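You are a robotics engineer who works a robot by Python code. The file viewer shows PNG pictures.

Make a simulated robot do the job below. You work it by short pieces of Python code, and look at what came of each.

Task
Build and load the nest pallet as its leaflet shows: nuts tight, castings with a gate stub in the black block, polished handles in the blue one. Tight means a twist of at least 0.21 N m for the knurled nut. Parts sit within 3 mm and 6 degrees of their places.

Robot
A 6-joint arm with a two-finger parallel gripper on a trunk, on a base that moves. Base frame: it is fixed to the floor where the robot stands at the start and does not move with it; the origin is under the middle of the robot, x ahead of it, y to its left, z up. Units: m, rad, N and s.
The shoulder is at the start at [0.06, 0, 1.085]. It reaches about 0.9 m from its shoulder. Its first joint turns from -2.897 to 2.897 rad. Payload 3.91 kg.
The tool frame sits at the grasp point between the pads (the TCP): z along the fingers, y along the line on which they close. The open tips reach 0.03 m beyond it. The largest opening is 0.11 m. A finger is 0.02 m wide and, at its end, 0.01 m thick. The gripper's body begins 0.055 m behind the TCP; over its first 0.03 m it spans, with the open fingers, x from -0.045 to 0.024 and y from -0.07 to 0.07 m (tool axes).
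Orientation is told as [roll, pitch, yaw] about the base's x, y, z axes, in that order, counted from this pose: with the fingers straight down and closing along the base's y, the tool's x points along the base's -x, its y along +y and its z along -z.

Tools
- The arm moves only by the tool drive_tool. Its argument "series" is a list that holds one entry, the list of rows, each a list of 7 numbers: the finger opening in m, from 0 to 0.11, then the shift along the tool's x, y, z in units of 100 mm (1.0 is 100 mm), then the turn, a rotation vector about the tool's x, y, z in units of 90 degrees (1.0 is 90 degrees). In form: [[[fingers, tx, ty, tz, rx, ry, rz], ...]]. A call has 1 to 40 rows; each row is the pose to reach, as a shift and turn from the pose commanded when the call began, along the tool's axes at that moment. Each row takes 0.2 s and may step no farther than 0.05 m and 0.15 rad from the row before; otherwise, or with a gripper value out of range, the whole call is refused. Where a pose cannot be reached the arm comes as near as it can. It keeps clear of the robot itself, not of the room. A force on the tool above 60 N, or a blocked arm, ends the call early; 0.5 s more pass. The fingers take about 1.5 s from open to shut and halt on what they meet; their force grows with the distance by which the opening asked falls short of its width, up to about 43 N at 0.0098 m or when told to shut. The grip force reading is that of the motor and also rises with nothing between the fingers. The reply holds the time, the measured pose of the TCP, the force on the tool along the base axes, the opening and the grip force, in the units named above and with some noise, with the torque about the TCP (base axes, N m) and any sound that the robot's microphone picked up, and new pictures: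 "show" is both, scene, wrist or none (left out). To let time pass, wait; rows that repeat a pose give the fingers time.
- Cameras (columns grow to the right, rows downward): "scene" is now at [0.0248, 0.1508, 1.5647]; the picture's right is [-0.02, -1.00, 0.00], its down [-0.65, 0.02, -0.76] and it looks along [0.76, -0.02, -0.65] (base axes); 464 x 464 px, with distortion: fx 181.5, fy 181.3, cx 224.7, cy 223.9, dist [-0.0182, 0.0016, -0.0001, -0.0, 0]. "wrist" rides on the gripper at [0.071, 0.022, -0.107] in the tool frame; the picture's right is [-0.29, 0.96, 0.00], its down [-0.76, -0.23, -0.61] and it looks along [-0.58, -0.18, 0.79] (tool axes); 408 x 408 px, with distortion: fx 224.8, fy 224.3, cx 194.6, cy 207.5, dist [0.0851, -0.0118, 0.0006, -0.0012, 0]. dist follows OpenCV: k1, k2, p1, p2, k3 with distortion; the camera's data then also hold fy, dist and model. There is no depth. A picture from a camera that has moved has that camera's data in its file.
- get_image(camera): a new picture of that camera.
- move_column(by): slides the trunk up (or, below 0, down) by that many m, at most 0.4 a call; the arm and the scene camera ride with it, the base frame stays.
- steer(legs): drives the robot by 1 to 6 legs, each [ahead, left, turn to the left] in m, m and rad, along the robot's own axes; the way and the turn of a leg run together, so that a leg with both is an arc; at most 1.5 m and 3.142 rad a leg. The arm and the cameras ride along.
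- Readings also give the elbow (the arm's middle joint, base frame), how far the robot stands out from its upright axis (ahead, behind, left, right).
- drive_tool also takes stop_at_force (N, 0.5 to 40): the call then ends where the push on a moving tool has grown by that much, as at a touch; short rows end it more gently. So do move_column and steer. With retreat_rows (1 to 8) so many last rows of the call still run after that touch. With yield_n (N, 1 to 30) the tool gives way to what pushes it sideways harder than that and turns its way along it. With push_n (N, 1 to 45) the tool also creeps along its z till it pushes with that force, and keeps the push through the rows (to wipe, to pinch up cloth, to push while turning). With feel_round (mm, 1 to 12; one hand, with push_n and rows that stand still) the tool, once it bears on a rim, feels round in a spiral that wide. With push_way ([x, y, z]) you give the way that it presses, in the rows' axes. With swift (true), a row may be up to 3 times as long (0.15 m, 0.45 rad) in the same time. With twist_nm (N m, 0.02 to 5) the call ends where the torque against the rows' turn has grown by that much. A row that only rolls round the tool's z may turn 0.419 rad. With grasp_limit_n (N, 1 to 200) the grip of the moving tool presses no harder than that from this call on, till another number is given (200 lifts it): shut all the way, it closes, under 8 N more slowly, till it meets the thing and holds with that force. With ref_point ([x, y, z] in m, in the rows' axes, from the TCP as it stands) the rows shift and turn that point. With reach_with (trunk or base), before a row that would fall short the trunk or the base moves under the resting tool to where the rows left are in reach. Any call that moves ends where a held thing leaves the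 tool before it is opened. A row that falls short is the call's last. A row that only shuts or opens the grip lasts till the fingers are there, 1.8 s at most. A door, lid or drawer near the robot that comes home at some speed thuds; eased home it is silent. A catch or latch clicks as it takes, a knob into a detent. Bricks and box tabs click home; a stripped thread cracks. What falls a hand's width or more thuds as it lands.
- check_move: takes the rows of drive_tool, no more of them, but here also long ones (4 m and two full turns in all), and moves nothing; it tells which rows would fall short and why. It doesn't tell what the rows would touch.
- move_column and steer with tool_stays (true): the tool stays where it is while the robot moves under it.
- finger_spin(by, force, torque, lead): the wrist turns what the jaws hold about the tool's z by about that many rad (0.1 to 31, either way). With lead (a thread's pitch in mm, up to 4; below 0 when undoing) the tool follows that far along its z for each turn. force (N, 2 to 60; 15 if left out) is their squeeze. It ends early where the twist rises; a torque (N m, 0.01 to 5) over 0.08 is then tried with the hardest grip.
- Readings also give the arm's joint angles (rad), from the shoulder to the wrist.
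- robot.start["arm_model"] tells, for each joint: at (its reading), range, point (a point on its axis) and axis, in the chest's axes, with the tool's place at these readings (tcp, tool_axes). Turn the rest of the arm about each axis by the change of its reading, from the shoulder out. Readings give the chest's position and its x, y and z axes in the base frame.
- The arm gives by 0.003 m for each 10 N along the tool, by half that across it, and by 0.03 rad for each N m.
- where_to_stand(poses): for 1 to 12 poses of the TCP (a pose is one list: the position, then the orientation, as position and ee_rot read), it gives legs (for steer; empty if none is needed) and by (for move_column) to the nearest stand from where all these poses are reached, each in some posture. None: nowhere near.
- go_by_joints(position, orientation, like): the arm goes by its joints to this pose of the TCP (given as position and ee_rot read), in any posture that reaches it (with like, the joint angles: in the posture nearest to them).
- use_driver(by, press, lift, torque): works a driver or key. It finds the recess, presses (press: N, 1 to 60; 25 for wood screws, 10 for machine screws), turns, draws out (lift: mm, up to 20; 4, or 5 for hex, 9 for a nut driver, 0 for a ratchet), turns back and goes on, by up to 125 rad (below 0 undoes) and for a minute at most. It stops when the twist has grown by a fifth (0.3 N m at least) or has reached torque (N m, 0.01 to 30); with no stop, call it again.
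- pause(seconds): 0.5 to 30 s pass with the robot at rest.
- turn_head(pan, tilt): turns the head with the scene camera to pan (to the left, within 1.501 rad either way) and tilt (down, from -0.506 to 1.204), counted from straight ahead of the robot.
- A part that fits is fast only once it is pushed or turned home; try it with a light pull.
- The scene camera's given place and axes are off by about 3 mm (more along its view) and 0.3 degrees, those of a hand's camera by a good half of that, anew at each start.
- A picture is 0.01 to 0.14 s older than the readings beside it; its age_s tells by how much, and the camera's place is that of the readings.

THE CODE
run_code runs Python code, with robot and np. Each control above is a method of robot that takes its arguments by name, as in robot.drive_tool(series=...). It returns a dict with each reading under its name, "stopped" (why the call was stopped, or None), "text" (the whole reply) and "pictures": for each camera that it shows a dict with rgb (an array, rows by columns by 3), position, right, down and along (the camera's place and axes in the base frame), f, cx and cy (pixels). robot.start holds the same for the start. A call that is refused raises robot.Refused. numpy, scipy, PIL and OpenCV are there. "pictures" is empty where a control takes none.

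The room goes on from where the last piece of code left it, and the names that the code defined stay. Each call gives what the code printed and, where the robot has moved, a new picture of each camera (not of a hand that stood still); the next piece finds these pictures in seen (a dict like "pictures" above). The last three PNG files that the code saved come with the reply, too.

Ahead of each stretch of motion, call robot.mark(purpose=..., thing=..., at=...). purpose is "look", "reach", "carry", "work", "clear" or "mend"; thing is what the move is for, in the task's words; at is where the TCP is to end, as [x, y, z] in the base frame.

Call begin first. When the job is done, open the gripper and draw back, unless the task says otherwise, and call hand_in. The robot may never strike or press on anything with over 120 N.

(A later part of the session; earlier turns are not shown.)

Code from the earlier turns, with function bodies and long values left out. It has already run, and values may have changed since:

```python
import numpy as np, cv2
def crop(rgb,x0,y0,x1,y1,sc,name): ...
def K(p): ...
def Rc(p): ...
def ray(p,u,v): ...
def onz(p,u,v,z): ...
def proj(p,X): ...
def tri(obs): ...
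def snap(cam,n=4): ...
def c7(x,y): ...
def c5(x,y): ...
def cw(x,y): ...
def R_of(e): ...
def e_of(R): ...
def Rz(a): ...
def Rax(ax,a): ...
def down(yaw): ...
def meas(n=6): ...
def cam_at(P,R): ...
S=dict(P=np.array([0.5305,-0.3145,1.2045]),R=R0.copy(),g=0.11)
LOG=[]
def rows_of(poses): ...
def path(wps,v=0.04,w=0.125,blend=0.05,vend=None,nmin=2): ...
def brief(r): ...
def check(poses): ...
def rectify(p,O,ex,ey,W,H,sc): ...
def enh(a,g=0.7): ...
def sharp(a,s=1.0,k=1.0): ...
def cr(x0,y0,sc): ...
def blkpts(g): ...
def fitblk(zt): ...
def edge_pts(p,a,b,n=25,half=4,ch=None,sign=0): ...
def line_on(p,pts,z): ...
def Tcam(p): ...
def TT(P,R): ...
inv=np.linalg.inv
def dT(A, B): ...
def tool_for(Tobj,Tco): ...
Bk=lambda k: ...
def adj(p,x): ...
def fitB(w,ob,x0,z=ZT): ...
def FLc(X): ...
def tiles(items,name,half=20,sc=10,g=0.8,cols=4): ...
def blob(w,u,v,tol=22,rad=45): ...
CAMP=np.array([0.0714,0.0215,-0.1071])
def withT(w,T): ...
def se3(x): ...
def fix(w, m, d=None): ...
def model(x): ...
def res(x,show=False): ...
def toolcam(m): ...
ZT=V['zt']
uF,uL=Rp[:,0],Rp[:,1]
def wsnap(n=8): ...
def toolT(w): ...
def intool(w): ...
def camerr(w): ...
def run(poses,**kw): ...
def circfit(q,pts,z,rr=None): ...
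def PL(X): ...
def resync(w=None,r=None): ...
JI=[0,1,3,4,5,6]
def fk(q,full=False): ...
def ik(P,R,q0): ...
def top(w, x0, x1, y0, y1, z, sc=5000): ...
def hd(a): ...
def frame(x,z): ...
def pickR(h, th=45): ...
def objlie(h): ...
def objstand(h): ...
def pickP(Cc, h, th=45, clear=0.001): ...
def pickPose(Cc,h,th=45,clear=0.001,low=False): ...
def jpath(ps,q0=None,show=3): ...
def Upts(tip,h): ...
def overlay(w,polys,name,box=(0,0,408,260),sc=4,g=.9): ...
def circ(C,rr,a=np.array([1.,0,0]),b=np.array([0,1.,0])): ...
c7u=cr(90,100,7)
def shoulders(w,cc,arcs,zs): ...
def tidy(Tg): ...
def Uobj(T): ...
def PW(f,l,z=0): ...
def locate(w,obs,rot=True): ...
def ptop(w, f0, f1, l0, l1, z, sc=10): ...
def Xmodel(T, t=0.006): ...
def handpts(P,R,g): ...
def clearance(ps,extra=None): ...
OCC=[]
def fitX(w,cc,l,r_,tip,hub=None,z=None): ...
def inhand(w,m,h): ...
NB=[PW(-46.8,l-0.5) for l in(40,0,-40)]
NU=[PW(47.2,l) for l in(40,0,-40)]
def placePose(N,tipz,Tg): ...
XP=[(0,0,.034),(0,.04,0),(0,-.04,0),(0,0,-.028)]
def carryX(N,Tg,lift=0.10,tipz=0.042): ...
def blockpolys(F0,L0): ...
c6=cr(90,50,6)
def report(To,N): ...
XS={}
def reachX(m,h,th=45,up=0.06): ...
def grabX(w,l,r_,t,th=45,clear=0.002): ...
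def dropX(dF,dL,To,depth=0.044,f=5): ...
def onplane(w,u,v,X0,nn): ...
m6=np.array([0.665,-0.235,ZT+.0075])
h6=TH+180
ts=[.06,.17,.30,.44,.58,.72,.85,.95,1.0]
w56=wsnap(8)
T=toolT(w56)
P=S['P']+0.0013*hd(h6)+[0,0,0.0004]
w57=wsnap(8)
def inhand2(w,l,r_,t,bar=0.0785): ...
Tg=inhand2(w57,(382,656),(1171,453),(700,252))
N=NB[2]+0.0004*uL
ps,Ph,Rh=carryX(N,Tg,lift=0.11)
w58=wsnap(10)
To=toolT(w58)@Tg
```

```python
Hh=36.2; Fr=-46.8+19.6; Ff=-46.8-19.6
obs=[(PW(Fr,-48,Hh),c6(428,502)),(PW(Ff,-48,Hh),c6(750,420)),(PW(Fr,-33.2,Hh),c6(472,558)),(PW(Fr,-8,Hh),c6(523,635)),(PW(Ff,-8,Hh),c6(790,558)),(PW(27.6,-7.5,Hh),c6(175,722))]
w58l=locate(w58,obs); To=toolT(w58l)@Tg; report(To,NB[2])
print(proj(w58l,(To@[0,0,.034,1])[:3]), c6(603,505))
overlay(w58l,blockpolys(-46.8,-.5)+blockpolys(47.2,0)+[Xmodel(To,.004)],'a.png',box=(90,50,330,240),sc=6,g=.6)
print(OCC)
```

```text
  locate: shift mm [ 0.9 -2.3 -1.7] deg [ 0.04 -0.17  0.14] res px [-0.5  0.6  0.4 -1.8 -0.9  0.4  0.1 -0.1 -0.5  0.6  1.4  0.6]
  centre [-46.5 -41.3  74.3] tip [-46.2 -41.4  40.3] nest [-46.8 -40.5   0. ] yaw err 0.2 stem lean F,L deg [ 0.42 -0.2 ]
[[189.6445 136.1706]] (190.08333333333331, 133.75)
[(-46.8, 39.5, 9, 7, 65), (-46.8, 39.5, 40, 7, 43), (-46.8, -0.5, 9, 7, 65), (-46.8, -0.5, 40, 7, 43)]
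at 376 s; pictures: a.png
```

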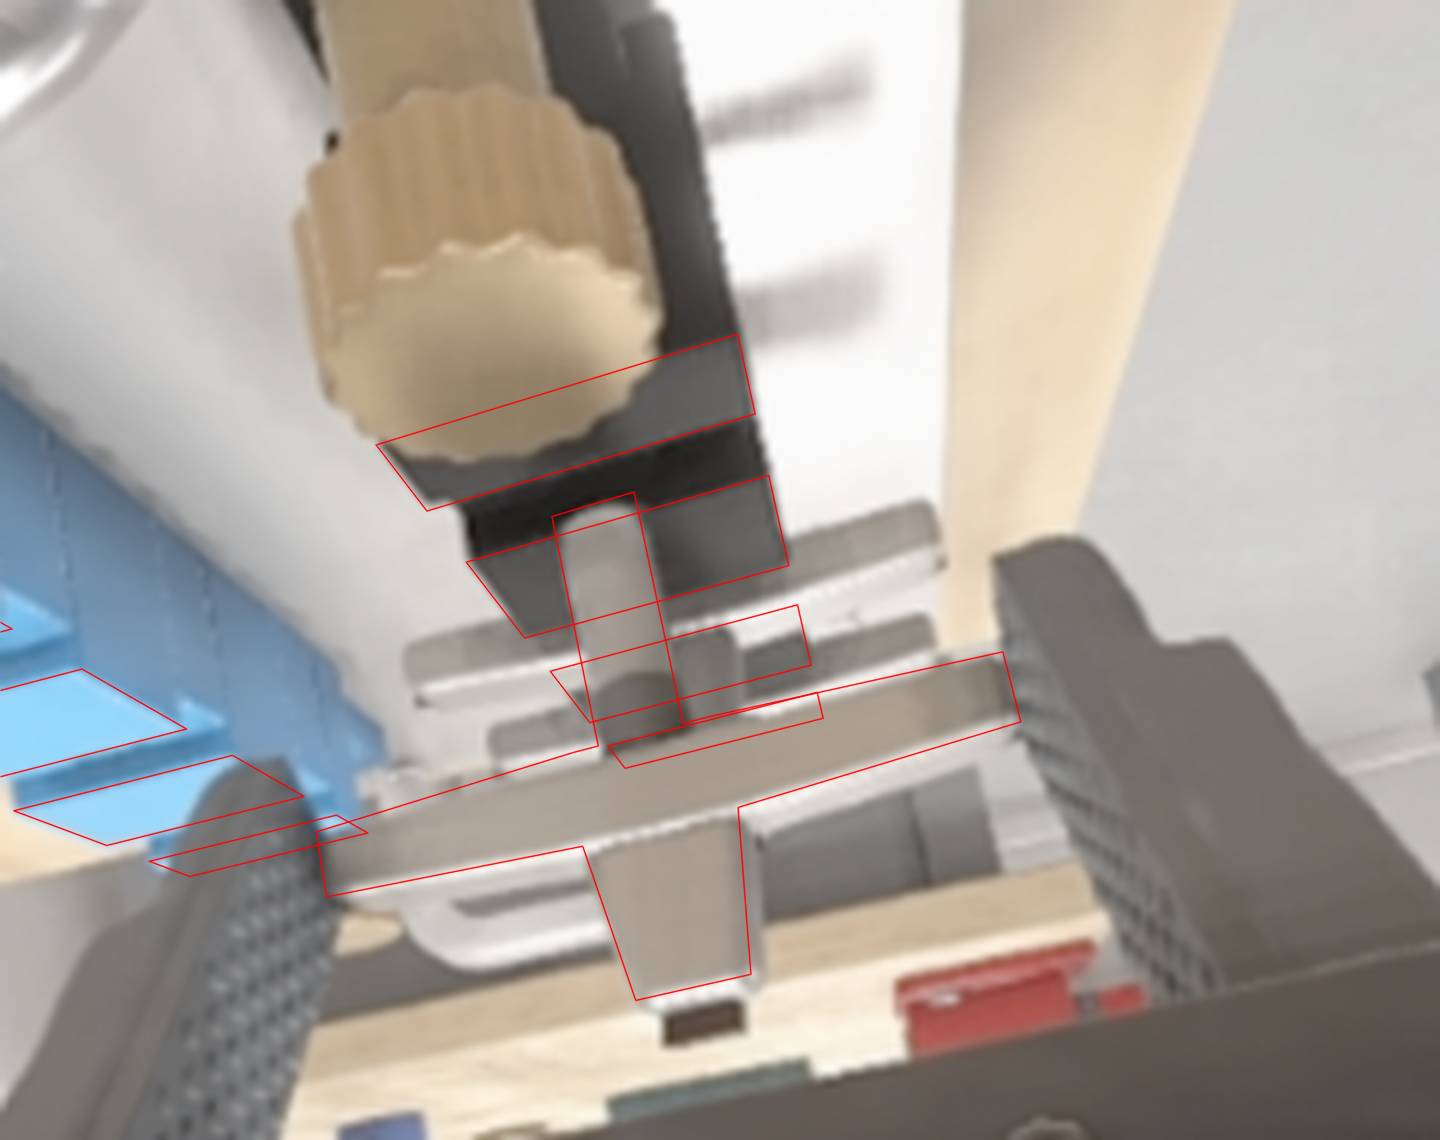

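```python
r=dropX(-0.4,-1.3,To)
w59=wsnap(6); To2=toolT(w59)@Tg; report(To2,NB[2])
overlay(w59,blockpolys(-46.8,-.5)+[Xmodel(To2,.004)],'a.png',box=(90,50,330,240),sc=6,g=.6)
```

```text
t 379.2 stop stopped in row 12: the force on the tool changed by as much as was asked; the commanded pose now lies on the row's line, as far along as the tool got P [0.6111, 0.0987, 0.9462] e [-0.003, -0.749, 1.493] F [-0.9, 1.2, -1.6] T [-0.03, 0.0, -0.03] w 0.0791 gf 42.6 q [-0.014, 0.555, 0.0, 2.122, 1.19, 0.819, -2.491]
  > joints allow a turn about the tool's z of: [5.411, -0.524]
  > stopped in row 12: the force on the tool changed by as much as was asked; the commanded pose now lies on the row's line, as far along as the tool got
  err mm [0.4 1.5 0. ] deg [-0.09  0.03  0.17]
  centre [-46.5 -41.1  36.8] tip [-46.6 -41.1   2.8] nest [-46.8 -40.5   0. ] yaw err 0.02 stem lean F,L deg [-0.25  0.03]
at 379 s; pictures: scene, wrist, a.png
```

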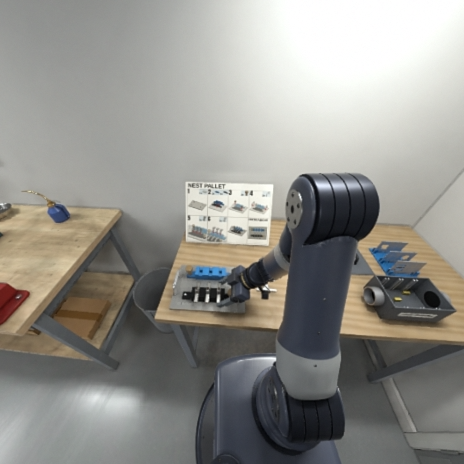

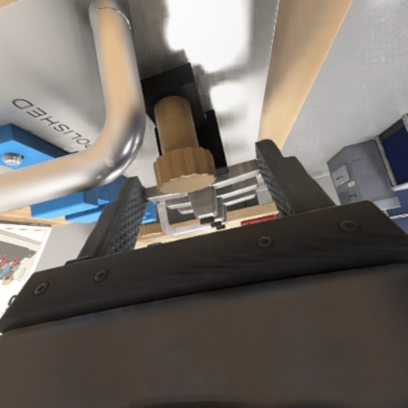

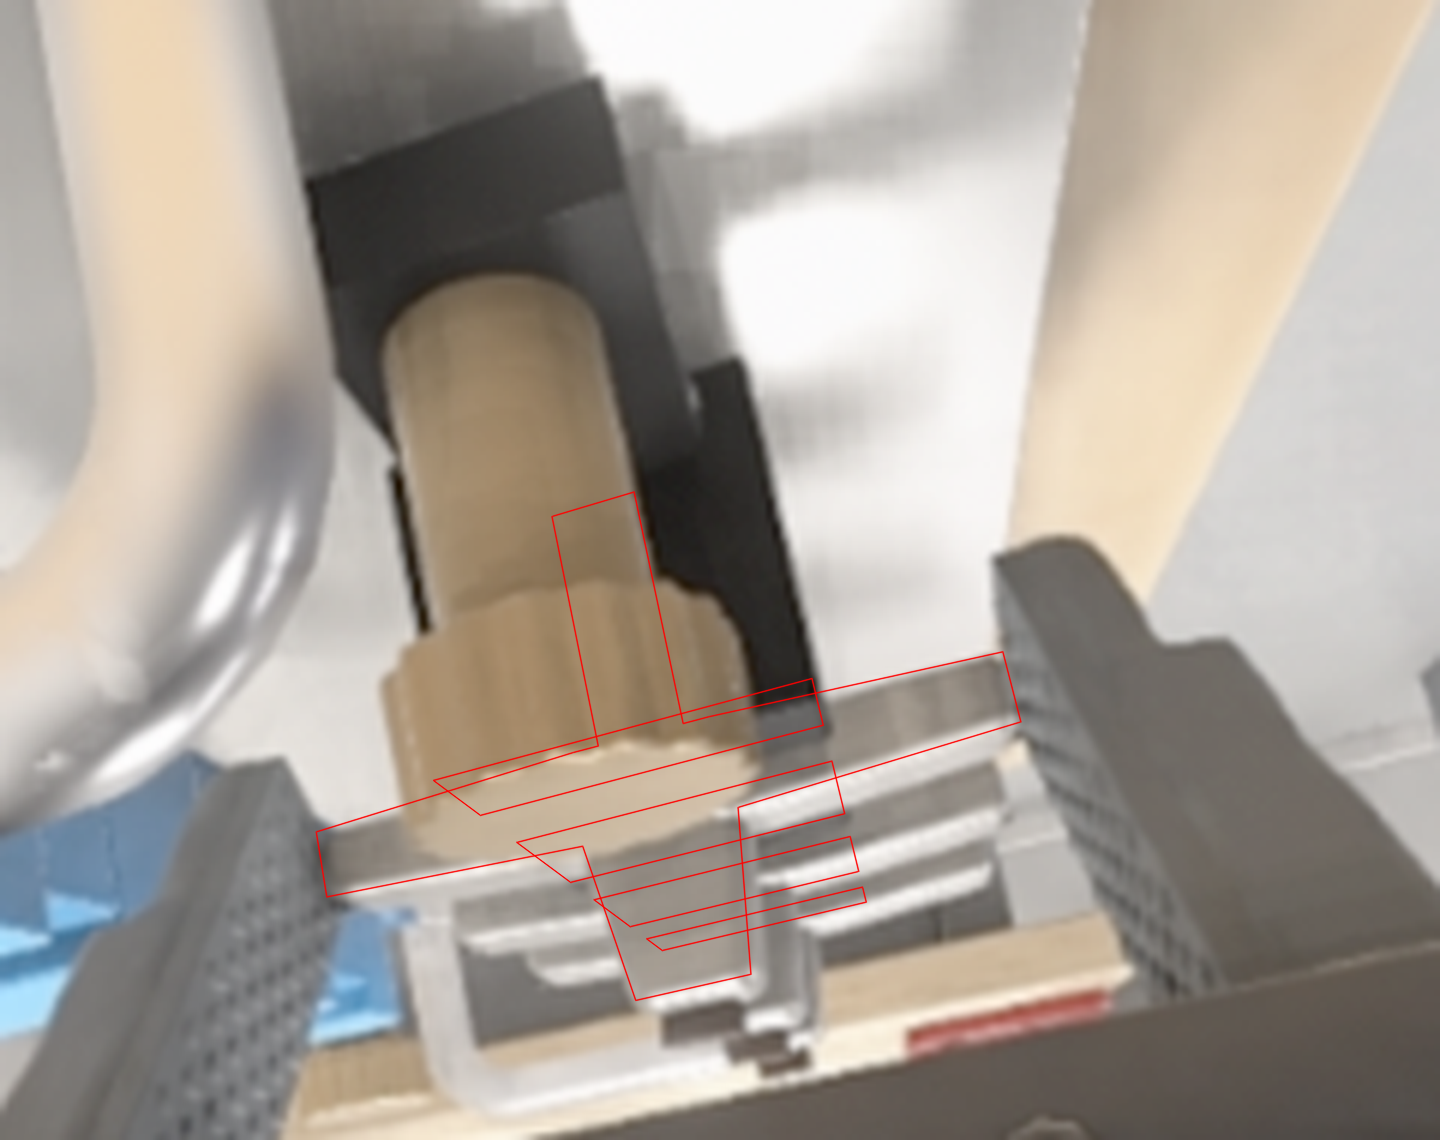

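```python
robot.mark(purpose='clear',thing='third casting',at=[float(v) for v in S['P']+[0,0,0.07]])
r=run([(S['P'],S['R'],0.090)])
OCC+= [(-46.8,-40.5,9,7,65),(-46.8,-40.5,40,7,43)]
print(XS, [PL(n) for n in NU])
```

```text
t 379.7 stop None P [0.61, 0.0977, 0.9451] e [-0.002, -0.747, 1.494] F [-0.5, 0.2, -0.2] T [0.04, -0.01, 0.03] w 0.0902 gf 0.1 q [-0.012, 0.555, 0.0, 2.124, 1.19, 0.817, -2.492]
  > mean force: [-0.29, 0.12, -0.05]
  > joints allow a turn about the tool's z of: [5.411, -0.524]
  err mm [-0.7  0.5 -1.1] deg [-0.2   0.08  0.26]
{'c1': (array([ 0.5473, -0.1585,  0.8851]), np.float64(174.16821537173698)), 'c2': (array([ 0.5585, -0.0541,  0.8851]), np.float64(169.39212299179633)), 'c3': (array([ 0.6236, -0.1872,  0.8851]), np.float64(179.92334339181906)), 'c4': (array([ 0.6412, -0.0717,  0.8851]), np.float64(175.00755510053986)), 'c5': (array([ 0.7234, -0.0696,  0.8851]), np.float64(179.25766595671317))} [array([47.2, 40. ,  0. ]), array([47.2,  0. ,  0. ]), array([ 47.2, -40. ,   0. ])]
at 380 s; pictures: scene, wrist
```

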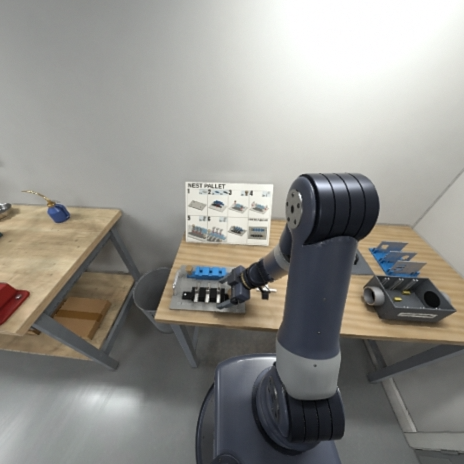

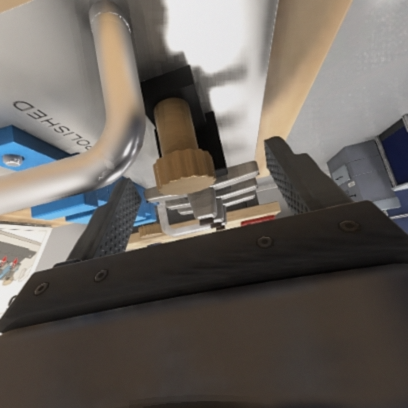

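```python
for k,ni in (('c1',0),('c4',1),('c5',2)):
    m,h=XS[k]
    for th in (45,47,49,51,53):
        Pg,Rg=pickPose(m,h,th,0.002); Tgx=inv(TT(Pg,Rg))@TT(m,objlie(h))
        Pp,Rp_=placePose(NU[ni],0.003,Tgx)
        q,ok=ik(Pg,Rg,np.array(LOG[-1]['joint angles'])); q2,ok2=ik(Pp,Rp_,np.array(LOG[-1]['joint angles']))
        X=handpts(Pg,Rg,.09)
        print(k,th,'place clr',clearance([(Pp,Rp_,0.079)]),clearance([(Pp,Rp_,0.086)]),'cam',PL(Pp+Rp_@CAMP),'pick q',q[JI].round(2),ok,'place q',q2[JI].round(2),ok2,'pick minz body',((X[8:,2].min()-ZT)*1000).round(0))
print(robot.start['arm_model'])
```

```text
c1 45 place clr [4] [1] cam [  25.7 -109.    76.4] pick q [ 0.32  0.85  1.69 -0.16  1.37 -0.12] True place q [-0.18  0.73  1.77  1.18  0.83 -2.24] True pick minz body 37.0
c1 47 place clr [4] [1] cam [  25.7 -107.5   81.8] pick q [ 0.31  0.87  1.67 -0.16  1.41 -0.12] True place q [-0.19  0.72  1.76  1.14  0.81 -2.19] True pick minz body 34.0
c1 49 place clr [4] [1] cam [  25.7 -105.9   87.1] pick q [ 0.31  0.89  1.65 -0.16  1.44 -0.12] True place q [-0.2   0.71  1.76  1.09  0.79 -2.13] True pick minz body 31.0
c1 51 place clr [4] [1] cam [  25.7 -104.    92.3] pick q [ 0.31  0.92  1.63 -0.16  1.48 -0.12] True place q [-0.22  0.7   1.75  1.04  0.77 -2.08] True pick minz body 28.0
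c1 53 place clr [4] [1] cam [  25.7 -102.    97.5] pick q [ 0.31  0.94  1.61 -0.16  1.51 -0.11] True place q [-0.23  0.69  1.74  0.98  0.76 -2.02] True pick minz body 25.0
c4 45 place clr [4] [1] cam [  25.7 -149.    76.4] pick q [0.08 0.97 1.41 0.   1.55 0.  ] True place q [-0.08  0.72  1.8   1.14  0.88 -2.29] True pick minz body 37.0
c4 47 place clr [4] [1] cam [  25.7 -147.5   81.8] pick q [0.08 0.99 1.39 0.   1.59 0.  ] True place q [-0.09  0.71  1.79  1.1   0.86 -2.25] True pick minz body 34.0
c4 49 place clr [4] [1] cam [  25.7 -145.9   87.1] pick q [0.08 1.01 1.36 0.   1.63 0.  ] True place q [-0.11  0.69  1.79  1.05  0.84 -2.19] True pick minz body 31.0
c4 51 place clr [4] [1] cam [  25.7 -144.    92.3] pick q [0.08 1.03 1.34 0.   1.66 0.  ] True place q [-0.12  0.68  1.79  1.01  0.82 -2.14] True pick minz body 28.0
c4 53 place clr [4] [1] cam [  25.7 -142.    97.5] pick q [0.08 1.06 1.31 0.   1.7  0.  ] True place q [-0.14  0.67  1.78  0.96  0.8  -2.09] True pick minz body 25.0
c5 45 place clr [4] [1] cam [  25.7 -189.    76.4] pick q [ 0.05  1.12  1.05 -0.03  1.75 -0.03] True place q [ 0.03  0.71  1.81  1.08  0.93 -2.34] True pick minz body 37.0
c5 47 place clr [4] [1] cam [  25.7 -187.5   81.8] pick q [ 0.05  1.15  1.02 -0.03  1.79 -0.03] True place q [ 0.01  0.7   1.81  1.04  0.91 -2.29] True pick minz body 34.0
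c5 49 place clr [4] [1] cam [  25.7 -185.9   87.1] pick q [ 0.05  1.17  0.99 -0.03  1.84 -0.03] True place q [-0.    0.68  1.81  1.01  0.88 -2.25] True pick minz body 31.0
c5 51 place clr [4] [1] cam [  25.7 -184.    92.3] pick q [ 0.05  1.2   0.96 -0.03  1.88 -0.03] True place q [-0.02  0.67  1.81  0.97  0.86 -2.2 ] True pick minz body 28.0
c5 53 place clr [4] [1] cam [  25.7 -182.    97.5] pick q [ 0.05  1.22  0.93 -0.03  1.92 -0.03] True place q [-0.04  0.66  1.8   0.93  0.84 -2.15] True pick minz body 25.0
{'at': [0.86097, 0.13945, 0.0, 1.46363, 0.0, 1.53851, -0.86097], 'range': [[-2.86234, 2.86234], [-1.46608, 2.05949], [0.0, 0.0], [0.03491, 2.6529], [-2.86234, 2.86234], [-2.00713, 2.00713], [-3.00197, 3.00197]], 'point': [[0.0599, 0.0, -0.1655], [0.0599, 0.0, 0.0002], [0.0698, -0.0115, 0.1083], [0.0735, -0.0159, 0.3648], [0.1429, -0.0966, 0.3314], [0.2917, -0.2698, 0.324], [0.2917, -0.2698, 0.254]], 'axis': [[0.0001, 0.0, -1.0], [0.7585, 0.6517, 0.0001], [0.0, 0.0, 0.0], [0.7585, 0.6517, 0.0001], [0.6514, -0.7581, -0.0322], [0.7585, 0.6517, 0.0], [0.0001, -0.0001, -1.0]], 'slides': [False, False, False, False, False, False, False], 'tcp': [0.2917, -0.2698, 0.119], 'tool_axes': [[-1.0, -0.0001, -0.0001], [-0.0001, 1.0, -0.0001], [0.0001, -0.0001, -1.0]]}
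at 380 s; pictures: none, as the robot has not moved
```

```python
m,h=XS['c1']; th=51
ps,Pg,Rg=reachX(m,h,th,up=0.07)
```

```text
21 [5, 34, 48, 41, 25, 21, 26, 34, 49, 68, 73, 77, 82, 88, 95, 98, 103, 107, 79, 51, 36]
0 [0.611 0.097 0.963] [-0.01  0.5   2.12  1.14  0.85 -2.41] True wrist [ 0.6  -0.04  1.11]
5 [0.6   0.039 1.016] [ 0.04  0.27  2.02  0.57  1.   -1.49] True wrist [ 0.61 -0.05  1.2 ]
10 [ 0.586 -0.036  1.016] [ 0.1   0.35  1.88  0.18  1.26 -0.83] True wrist [ 0.65 -0.08  1.21]
15 [ 0.572 -0.111  1.016] [ 0.21  0.54  1.72 -0.06  1.57 -0.36] True wrist [ 0.7  -0.13  1.17]
20 [ 0.564 -0.16   0.941] [ 0.31  0.83  1.64 -0.16  1.55 -0.13] True wrist [ 0.72 -0.18  1.07]
at 380 s; pictures: none, as the robot has not moved
```

```python
robot.mark(purpose='reach',thing='first polished handle',at=[float(v) for v in Pg])
r=run(ps); w60=wsnap(8); camerr(w60)
overlay(w60,[Xmodel(TT(m,objlie(h)),.004)],'a.png',box=(90,100,310,250),sc=7)
```

```text
t 384.3 stop None P [0.5643, -0.1594, 0.9411] e [0.005, 0.892, -0.097] F [-0.4, 0.0, -0.5] T [0.0, -0.01, 0.01] w 0.0957 gf 0.2 q [0.307, 0.831, 0.0, 1.644, -0.159, 1.548, -0.131]
  > joints allow a turn about the tool's z of: [3.142, -2.793]
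  err mm [ 0.   0.8 -0.2] deg [0.19 0.09 0.05]
  cam-derived tool vs cmd (array([ 0.18, -0.71, -0.86]), array([ 0.13, -0.06,  0.01]))
at 384 s; pictures: scene, wrist, a.png
```

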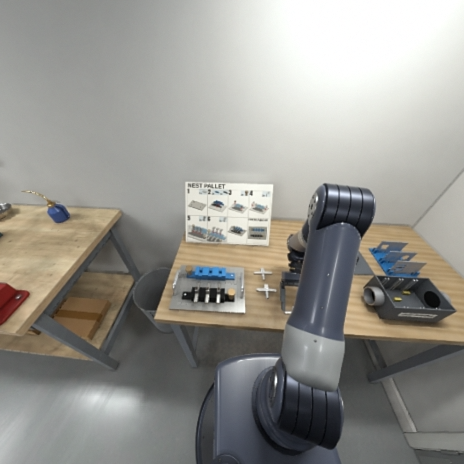

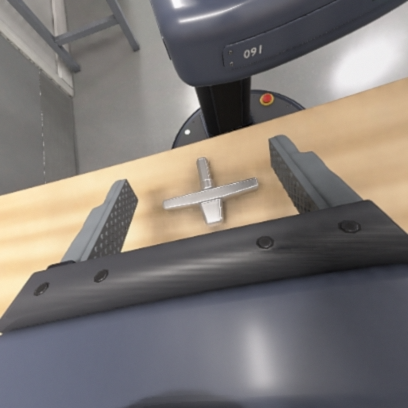

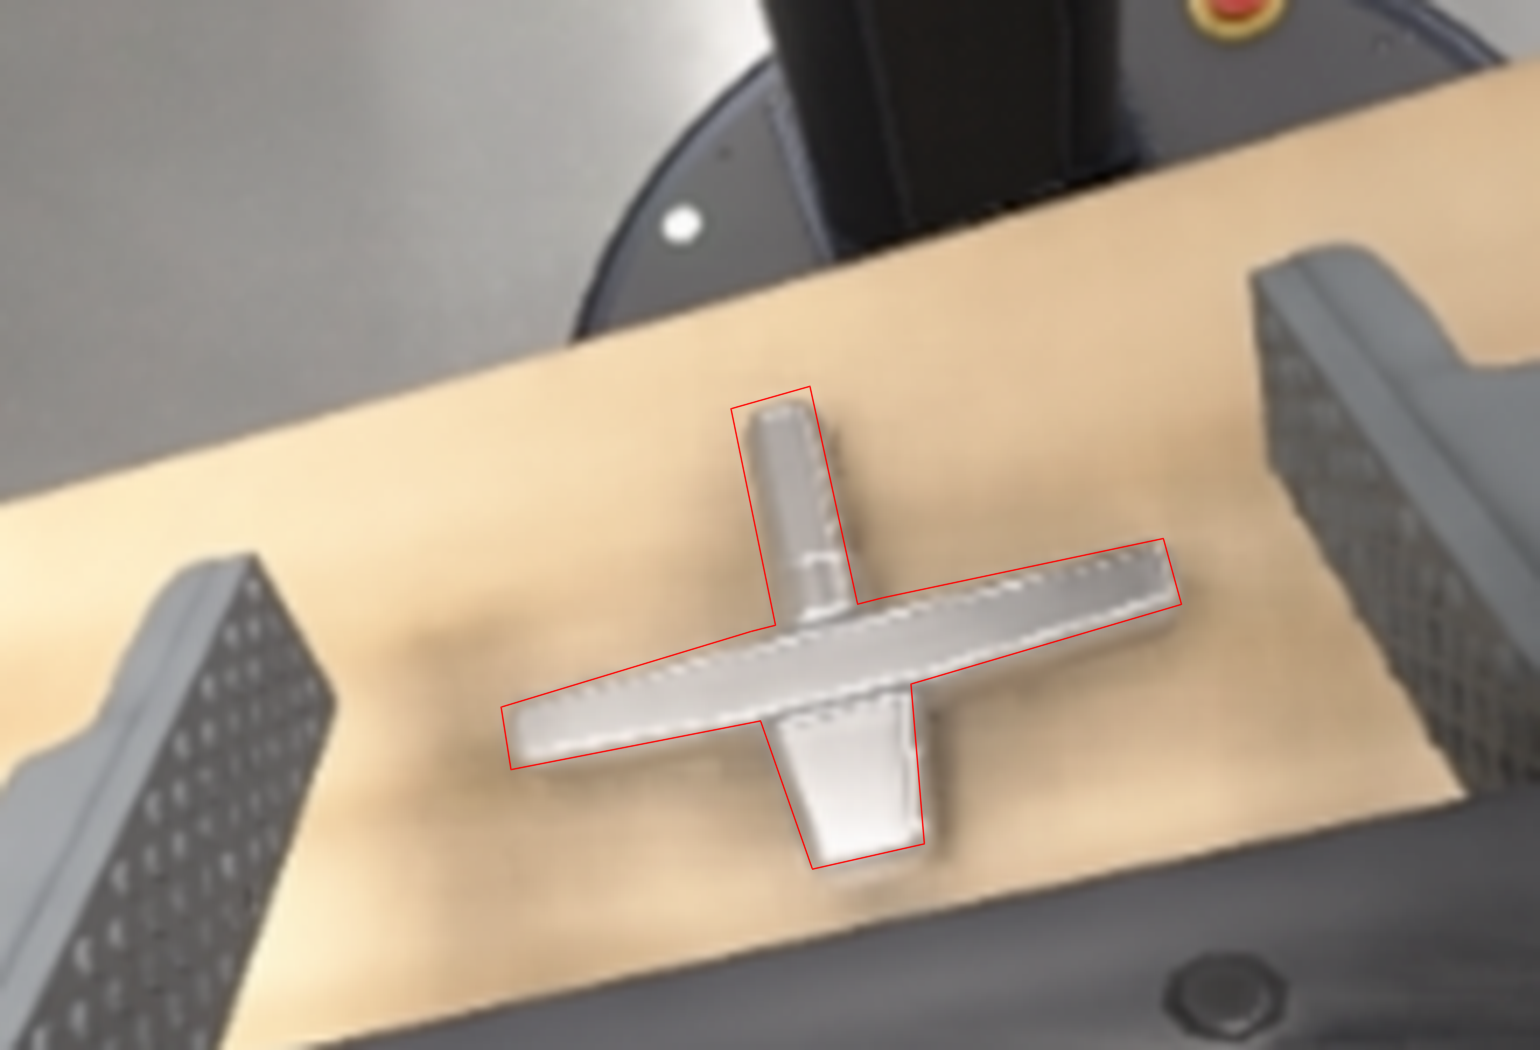

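```python
wa,wb=grabX(w60,(512,738),(1173,574),(778,402),th,0.0025)
```

```text
  cross [ 0.5477 -0.1581  0.8851] heading 174.05 bar 0.0792 tip along/side 0.0344 -0.0002
t 385.3 stop None P [0.5646, -0.1586, 0.9068] e [0.004, 0.893, -0.096] F [-0.1, 0.4, 0.8] T [-0.05, 0.02, -0.04] w 0.0906 gf 0.0 q [0.304, 0.915, 0.0, 1.634, -0.159, 1.478, -0.117]
  > joints allow a turn about the tool's z of: [2.967, -2.793]
  err mm [0.1 0.9 0. ] deg [0.16 0.15 0.27]
  cam-derived tool vs cmd (array([ 0.09, -0.72, -0.3 ]), array([0.07, 0.14, 0.14]))
corner z 0.8799222771847469 0.8798359784443873
t 386.3 stop None P [0.5647, -0.1586, 0.9068] e [-0.001, 0.889, -0.101] F [0.6, -0.7, 1.1] T [-0.01, -0.01, -0.01] w 0.0793 gf 42.6 q [0.304, 0.911, 0.0, 1.635, -0.161, 1.473, -0.115]
  > mean force: [-0.04, -0.4, 1.82]
  > joints allow a turn about the tool's z of: [2.967, -2.793]
  err mm [0.2 0.9 0. ] deg [-0.04 -0.06  0.21]
  cam-derived tool vs cmd (array([ 0.46, -0.04,  0.97]), array([-0.09, -0.11,  0.23]))
at 386 s; pictures: scene, wrist, a.png
```

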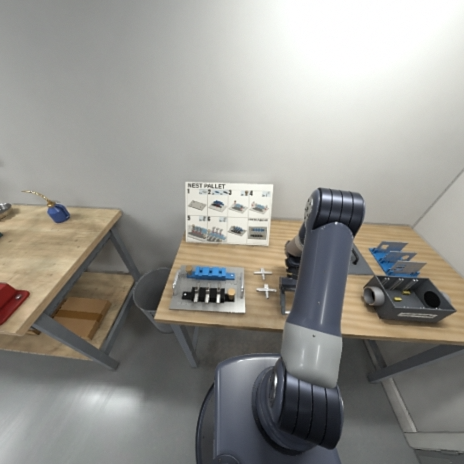

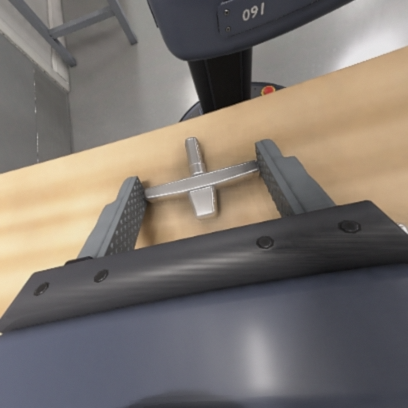

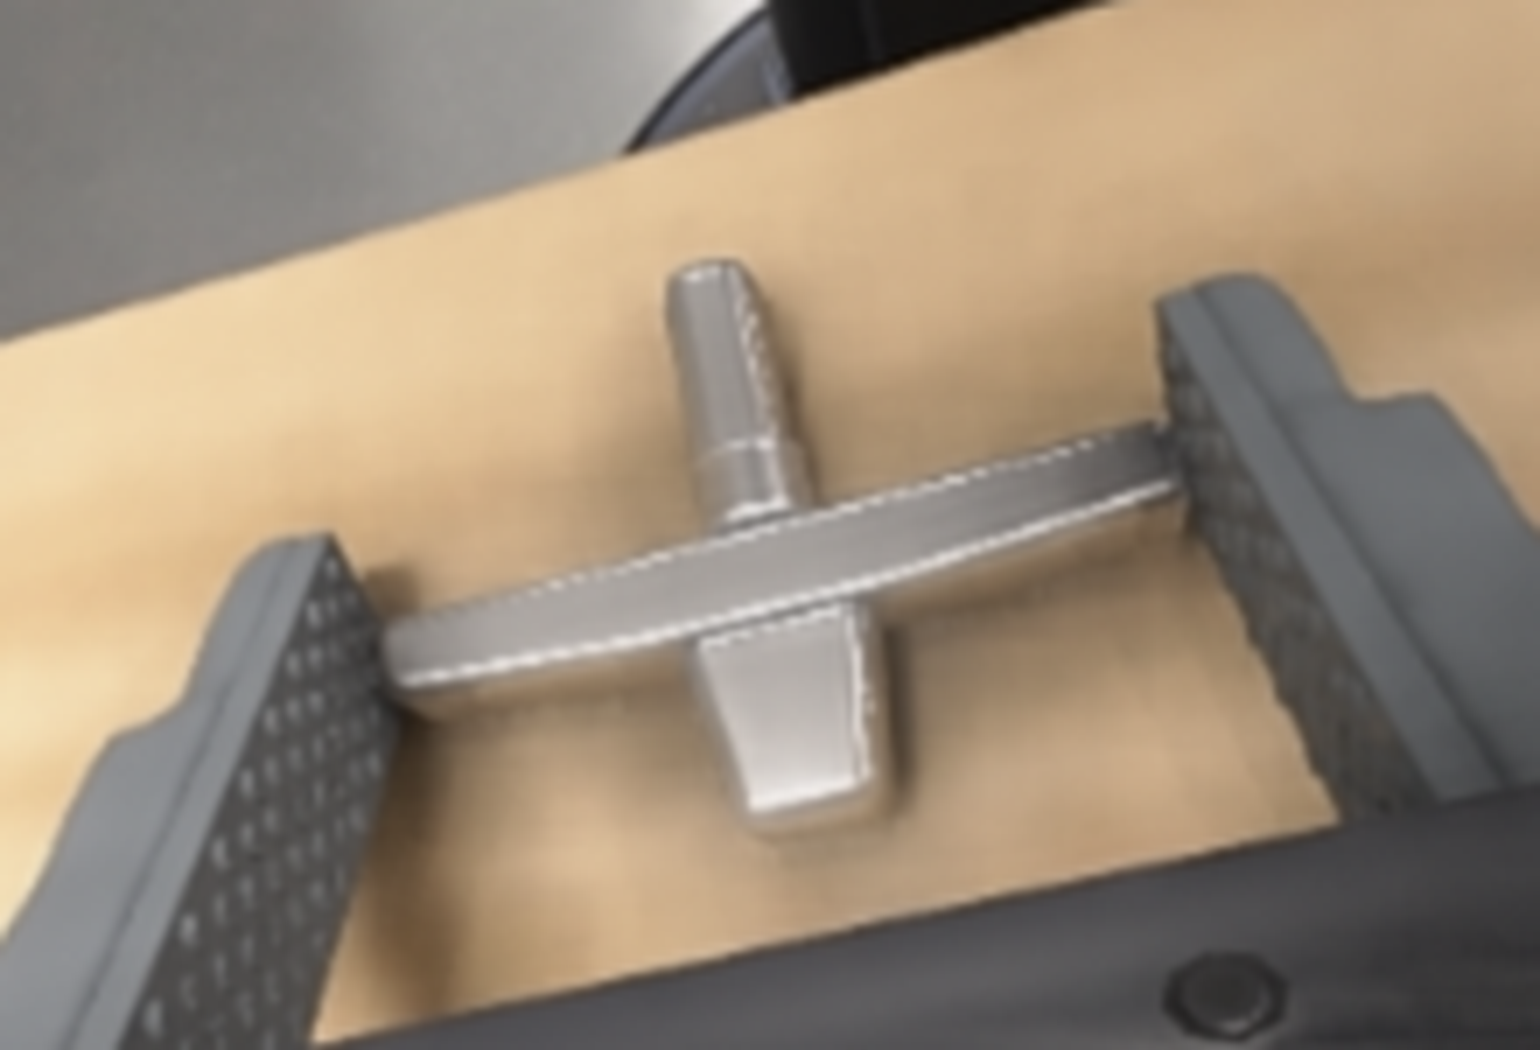

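```python
Tg=inhand2(wb,(386,657),(1178,455),(708,262))
ps,Ph,Rh=carryX(NU[0]+0.0004*uL,Tg,lift=0.125)
```

```text
cross [ 0.5471 -0.1576  0.8851] heading 173.7 bar 0.0794 tip along/side 0.0341 -0.0001
  depth change by bar length mm 1.6
  cross [ 0.5474 -0.1575  0.8861] heading 173.7 bar 0.0789 tip along/side 0.0339 -0.0001
[[ 0.7758 -0.0053  0.6309 -0.0057]
 [-0.0013  0.9999  0.0102  0.0003]
 [-0.631  -0.0088  0.7758  0.0274]
 [ 0.      0.      0.      1.    ]]
21 [18, 49, 89, 122, 124, 115, 99, 84, 73, 61, 42, 29, 26, 37, 45, 42, 43, 43, 41, 18, 5]
0 [ 0.565 -0.16   0.923] [ 0.31  0.88  1.63 -0.16  1.51 -0.12] True wrist [ 0.72 -0.18  1.05]
4 [ 0.58  -0.126  1.032] [ 0.23  0.58  1.64 -0.09  1.69 -0.28] True wrist [ 0.72 -0.14  1.18]
8 [ 0.617 -0.044  1.03 ] [ 0.06  0.46  1.69  0.09  1.45 -0.58] True wrist [ 0.71 -0.07  1.21]
12 [0.654 0.038 1.028] [-0.07  0.41  1.73  0.31  1.19 -0.95] True wrist [ 0.69 -0.02  1.22]
16 [0.691 0.121 1.027] [-0.16  0.45  1.74  0.64  0.96 -1.48] True wrist [0.69 0.02 1.2 ]
20 [0.712 0.172 0.986] [-0.22  0.6   1.74  0.96  0.82 -1.97] True wrist [0.7  0.04 1.14]
at 386 s; pictures: none, as the robot has not moved
```

```python
robot.mark(purpose='carry',thing='first polished handle',at=[float(v) for v in Ph-[0,0,0.039]])
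r=run(ps); w61=wsnap(8); camerr(w61); To=toolT(w61)@Tg; report(To,NU[0])
overlay(w61,blockpolys(-46.8,-.5)+blockpolys(47.2,0)+[Xmodel(To,.004)],'a.png',box=(90,50,330,240),sc=6,g=.9)
crop(w61['rgb'],90,50,330,240,6,'b.png')
```

```text
t 391.7 stop None P [0.712, 0.1714, 0.9846] e [-0.01, -0.679, 1.492] F [1.0, -0.7, -1.2] T [-0.04, 0.02, 0.01] w 0.079 gf 42.4 q [-0.222, 0.6, 0.0, 1.749, 0.963, 0.815, -1.963]
  > joints allow a turn about the tool's z of: [4.887, -1.047]
  err mm [ 0.3 -0.4 -1. ] deg [-0.2   0.16 -0.22]
  cam-derived tool vs cmd (array([ 1.57, -1.42, -0.63]), array([-0.16, -0.03, -0.31]))
  centre [49.  39.1 75.3] tip [49.  39.  41.3] nest [47.2 40.   0. ] yaw err -0.31 stem lean F,L deg [ 0.05 -0.16]
at 392 s; pictures: scene, wrist, a.png, b.png
```

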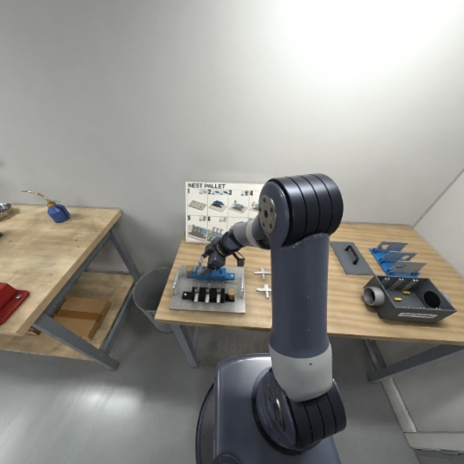

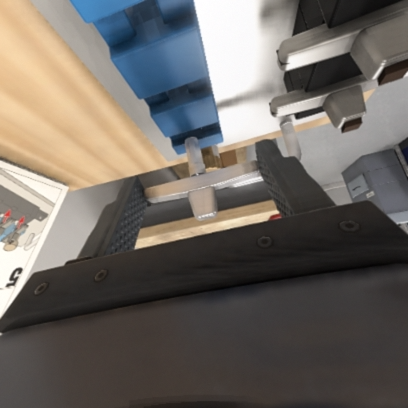

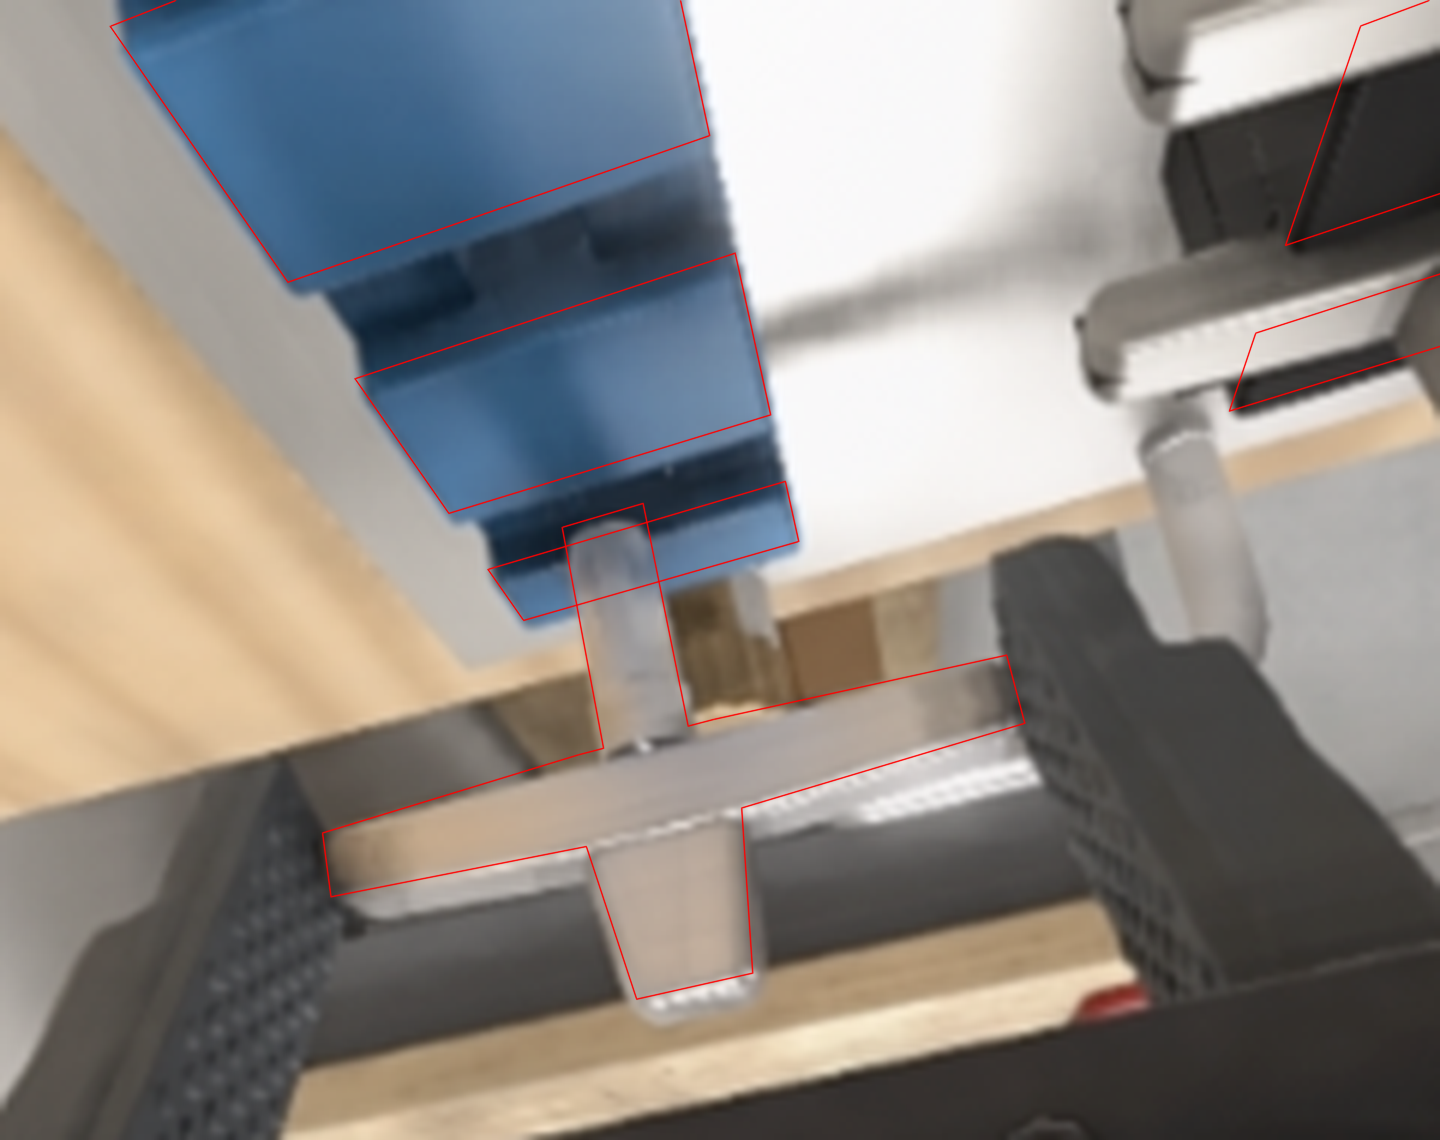

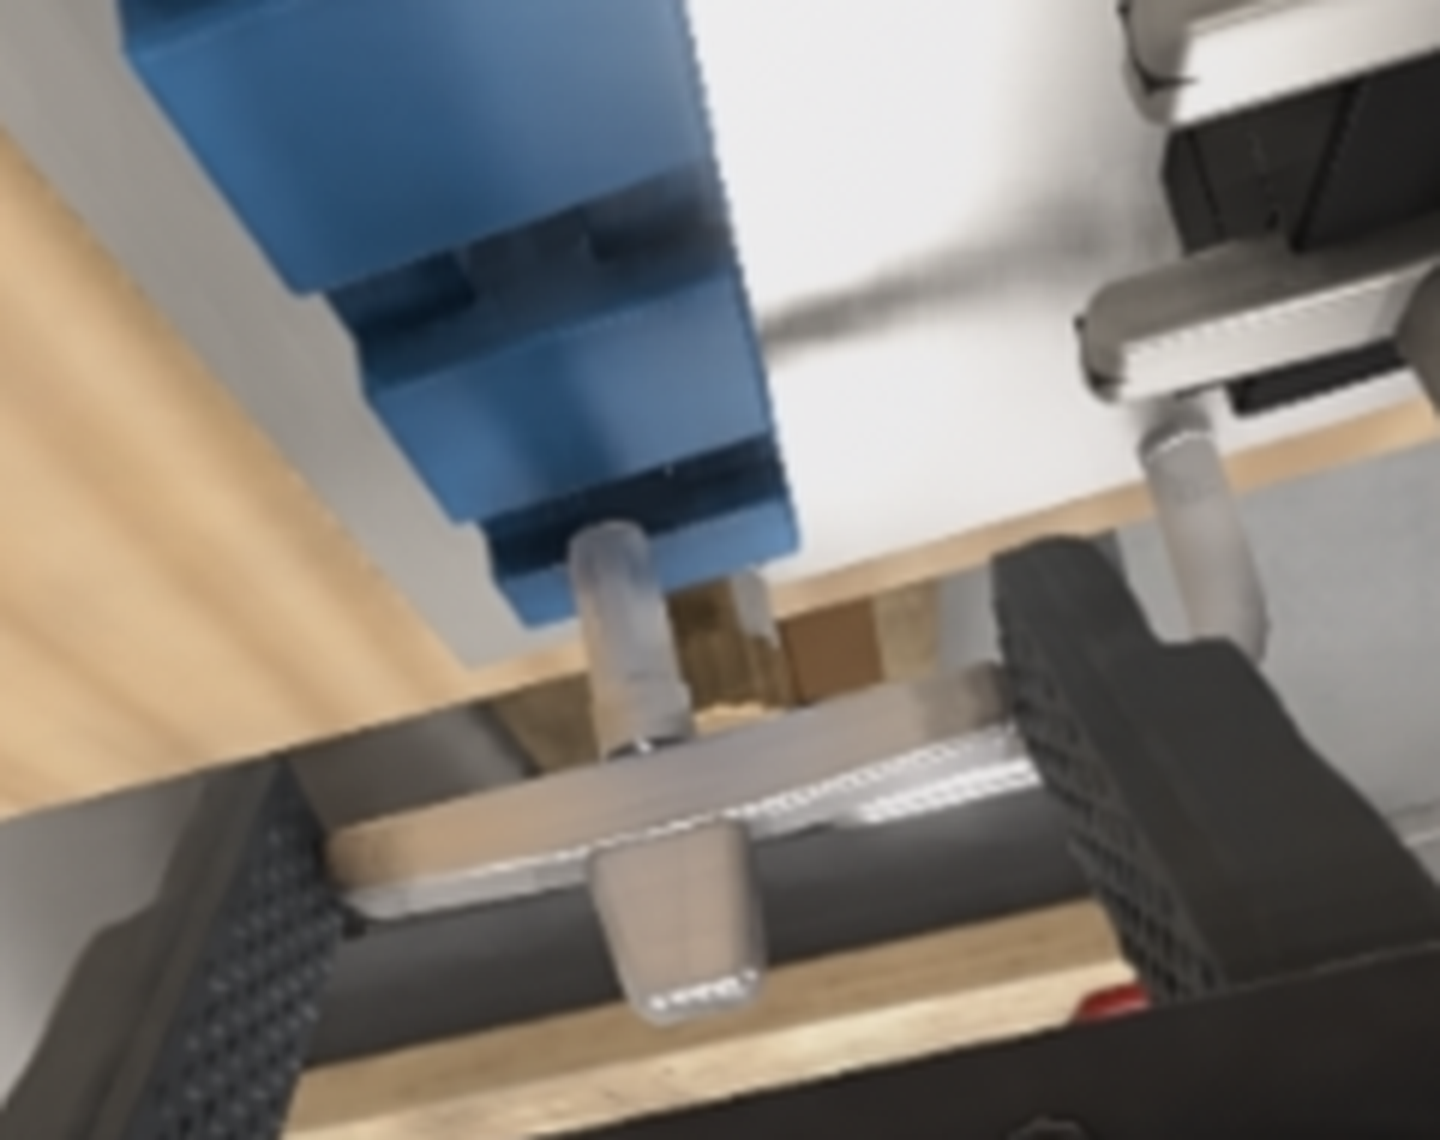

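```python
Br=47.2+19.6; Bf=47.2-19.6
obs=[(PW(Br,-33,Hh),c6(127,52)),(PW(Br,-7.5,Hh),c6(297,295)),(PW(Br,7,Hh),c6(372,403)),(PW(Br,32.5,Hh),c6(455,522)),(PW(Br,47,Hh),c6(497,581)),(PW(Br,62,Hh),c6(527,628)),
(PW(Bf,-7.5,Hh),c6(712,155)),(PW(Bf,7,Hh),c6(737,272)),(PW(Bf,32.5,Hh),c6(774,428)),(PW(Bf,47,Hh),c6(790,492)),(PW(Bf,62,Hh),c6(799,548)),(PW(Fr,32,Hh),c6(1297,250)),(PW(Fr,61.5,Hh),c6(1238,416))]
w61l=locate(w61,obs); To=toolT(w61l)@Tg; report(To,NU[0])
print(proj(w61l,(To@[0,0,.034,1])[:3]), c6(606,524))
ws=[wsnap(8) for _ in range(2)]
for w_ in ws: report(toolT(w_)@Tg,NU[0])
report(TT(S['P'],S['R'])@Tg,NU[0])
```

```text
locate: shift mm [ 0.2 -1.2 -1.7] deg [ 0.11  0.1  -0.17] res px [-0.2  0.3 -0.   0.4 -1.1 -1.4  0.1  0.2 -0.2 -0.1  0.7  0.3  0.5 -0.6  0.7 -0.3  0.2 -0.5  0.1  0.1  0.8  0.5 -0.8  0.7 -0.5  0.6]
  centre [49.5 37.9 73.8] tip [49.5 37.9 39.8] nest [47.2 40.   0. ] yaw err -0.48 stem lean F,L deg [-0.06 -0.06]
[[191.2636 138.2663]] (190.58333333333331, 136.91666666666669)
  centre [49.  39.1 75.3] tip [49.  39.  41.3] nest [47.2 40.   0. ] yaw err -0.31 stem lean F,L deg [ 0.05 -0.16]
  centre [49.  39.1 75.3] tip [49.  39.  41.3] nest [47.2 40.   0. ] yaw err -0.31 stem lean F,L deg [ 0.05 -0.16]
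  centre [47.2 40.4 76. ] tip [47.2 40.4 42. ] nest [47.2 40.   0. ] yaw err 0.0 stem lean F,L deg [0. 0.]
at 392 s; pictures: none, as the robot has not moved
```

```python
r=dropX(-1.9,0.2,To)
w62=wsnap(6); To2=toolT(w62)@Tg; report(To2,NU[0])
overlay(w62,blockpolys(47.2,0)+[Xmodel(To2,.004)],'a.png',box=(90,50,330,240),sc=6,g=.9)
```

```text
t 394.7 stop stopped in row 12: the force on the tool changed by as much as was asked; the commanded pose now lies on the row's line, as far along as the tool got P [0.7102, 0.1721, 0.9465] e [-0.011, -0.679, 1.499] F [0.6, 0.1, -0.2] T [0.0, 0.0, -0.05] w 0.079 gf 42.6 q [-0.227, 0.688, 0.0, 1.766, 1.047, 0.761, -2.087]
  > joints allow a turn about the tool's z of: [5.061, -0.873]
  > stopped in row 12: the force on the tool changed by as much as was asked; the commanded pose now lies on the row's line, as far along as the tool got
  err mm [ 0.3 -0.1  0. ] deg [-0.25  0.16 -0.19]
  centre [45.9 41.  36.5] tip [45.8 40.9  2.5] nest [47.2 40.   0. ] yaw err 0.1 stem lean F,L deg [-0.16 -0.2 ]
at 395 s; pictures: scene, wrist, a.png
```

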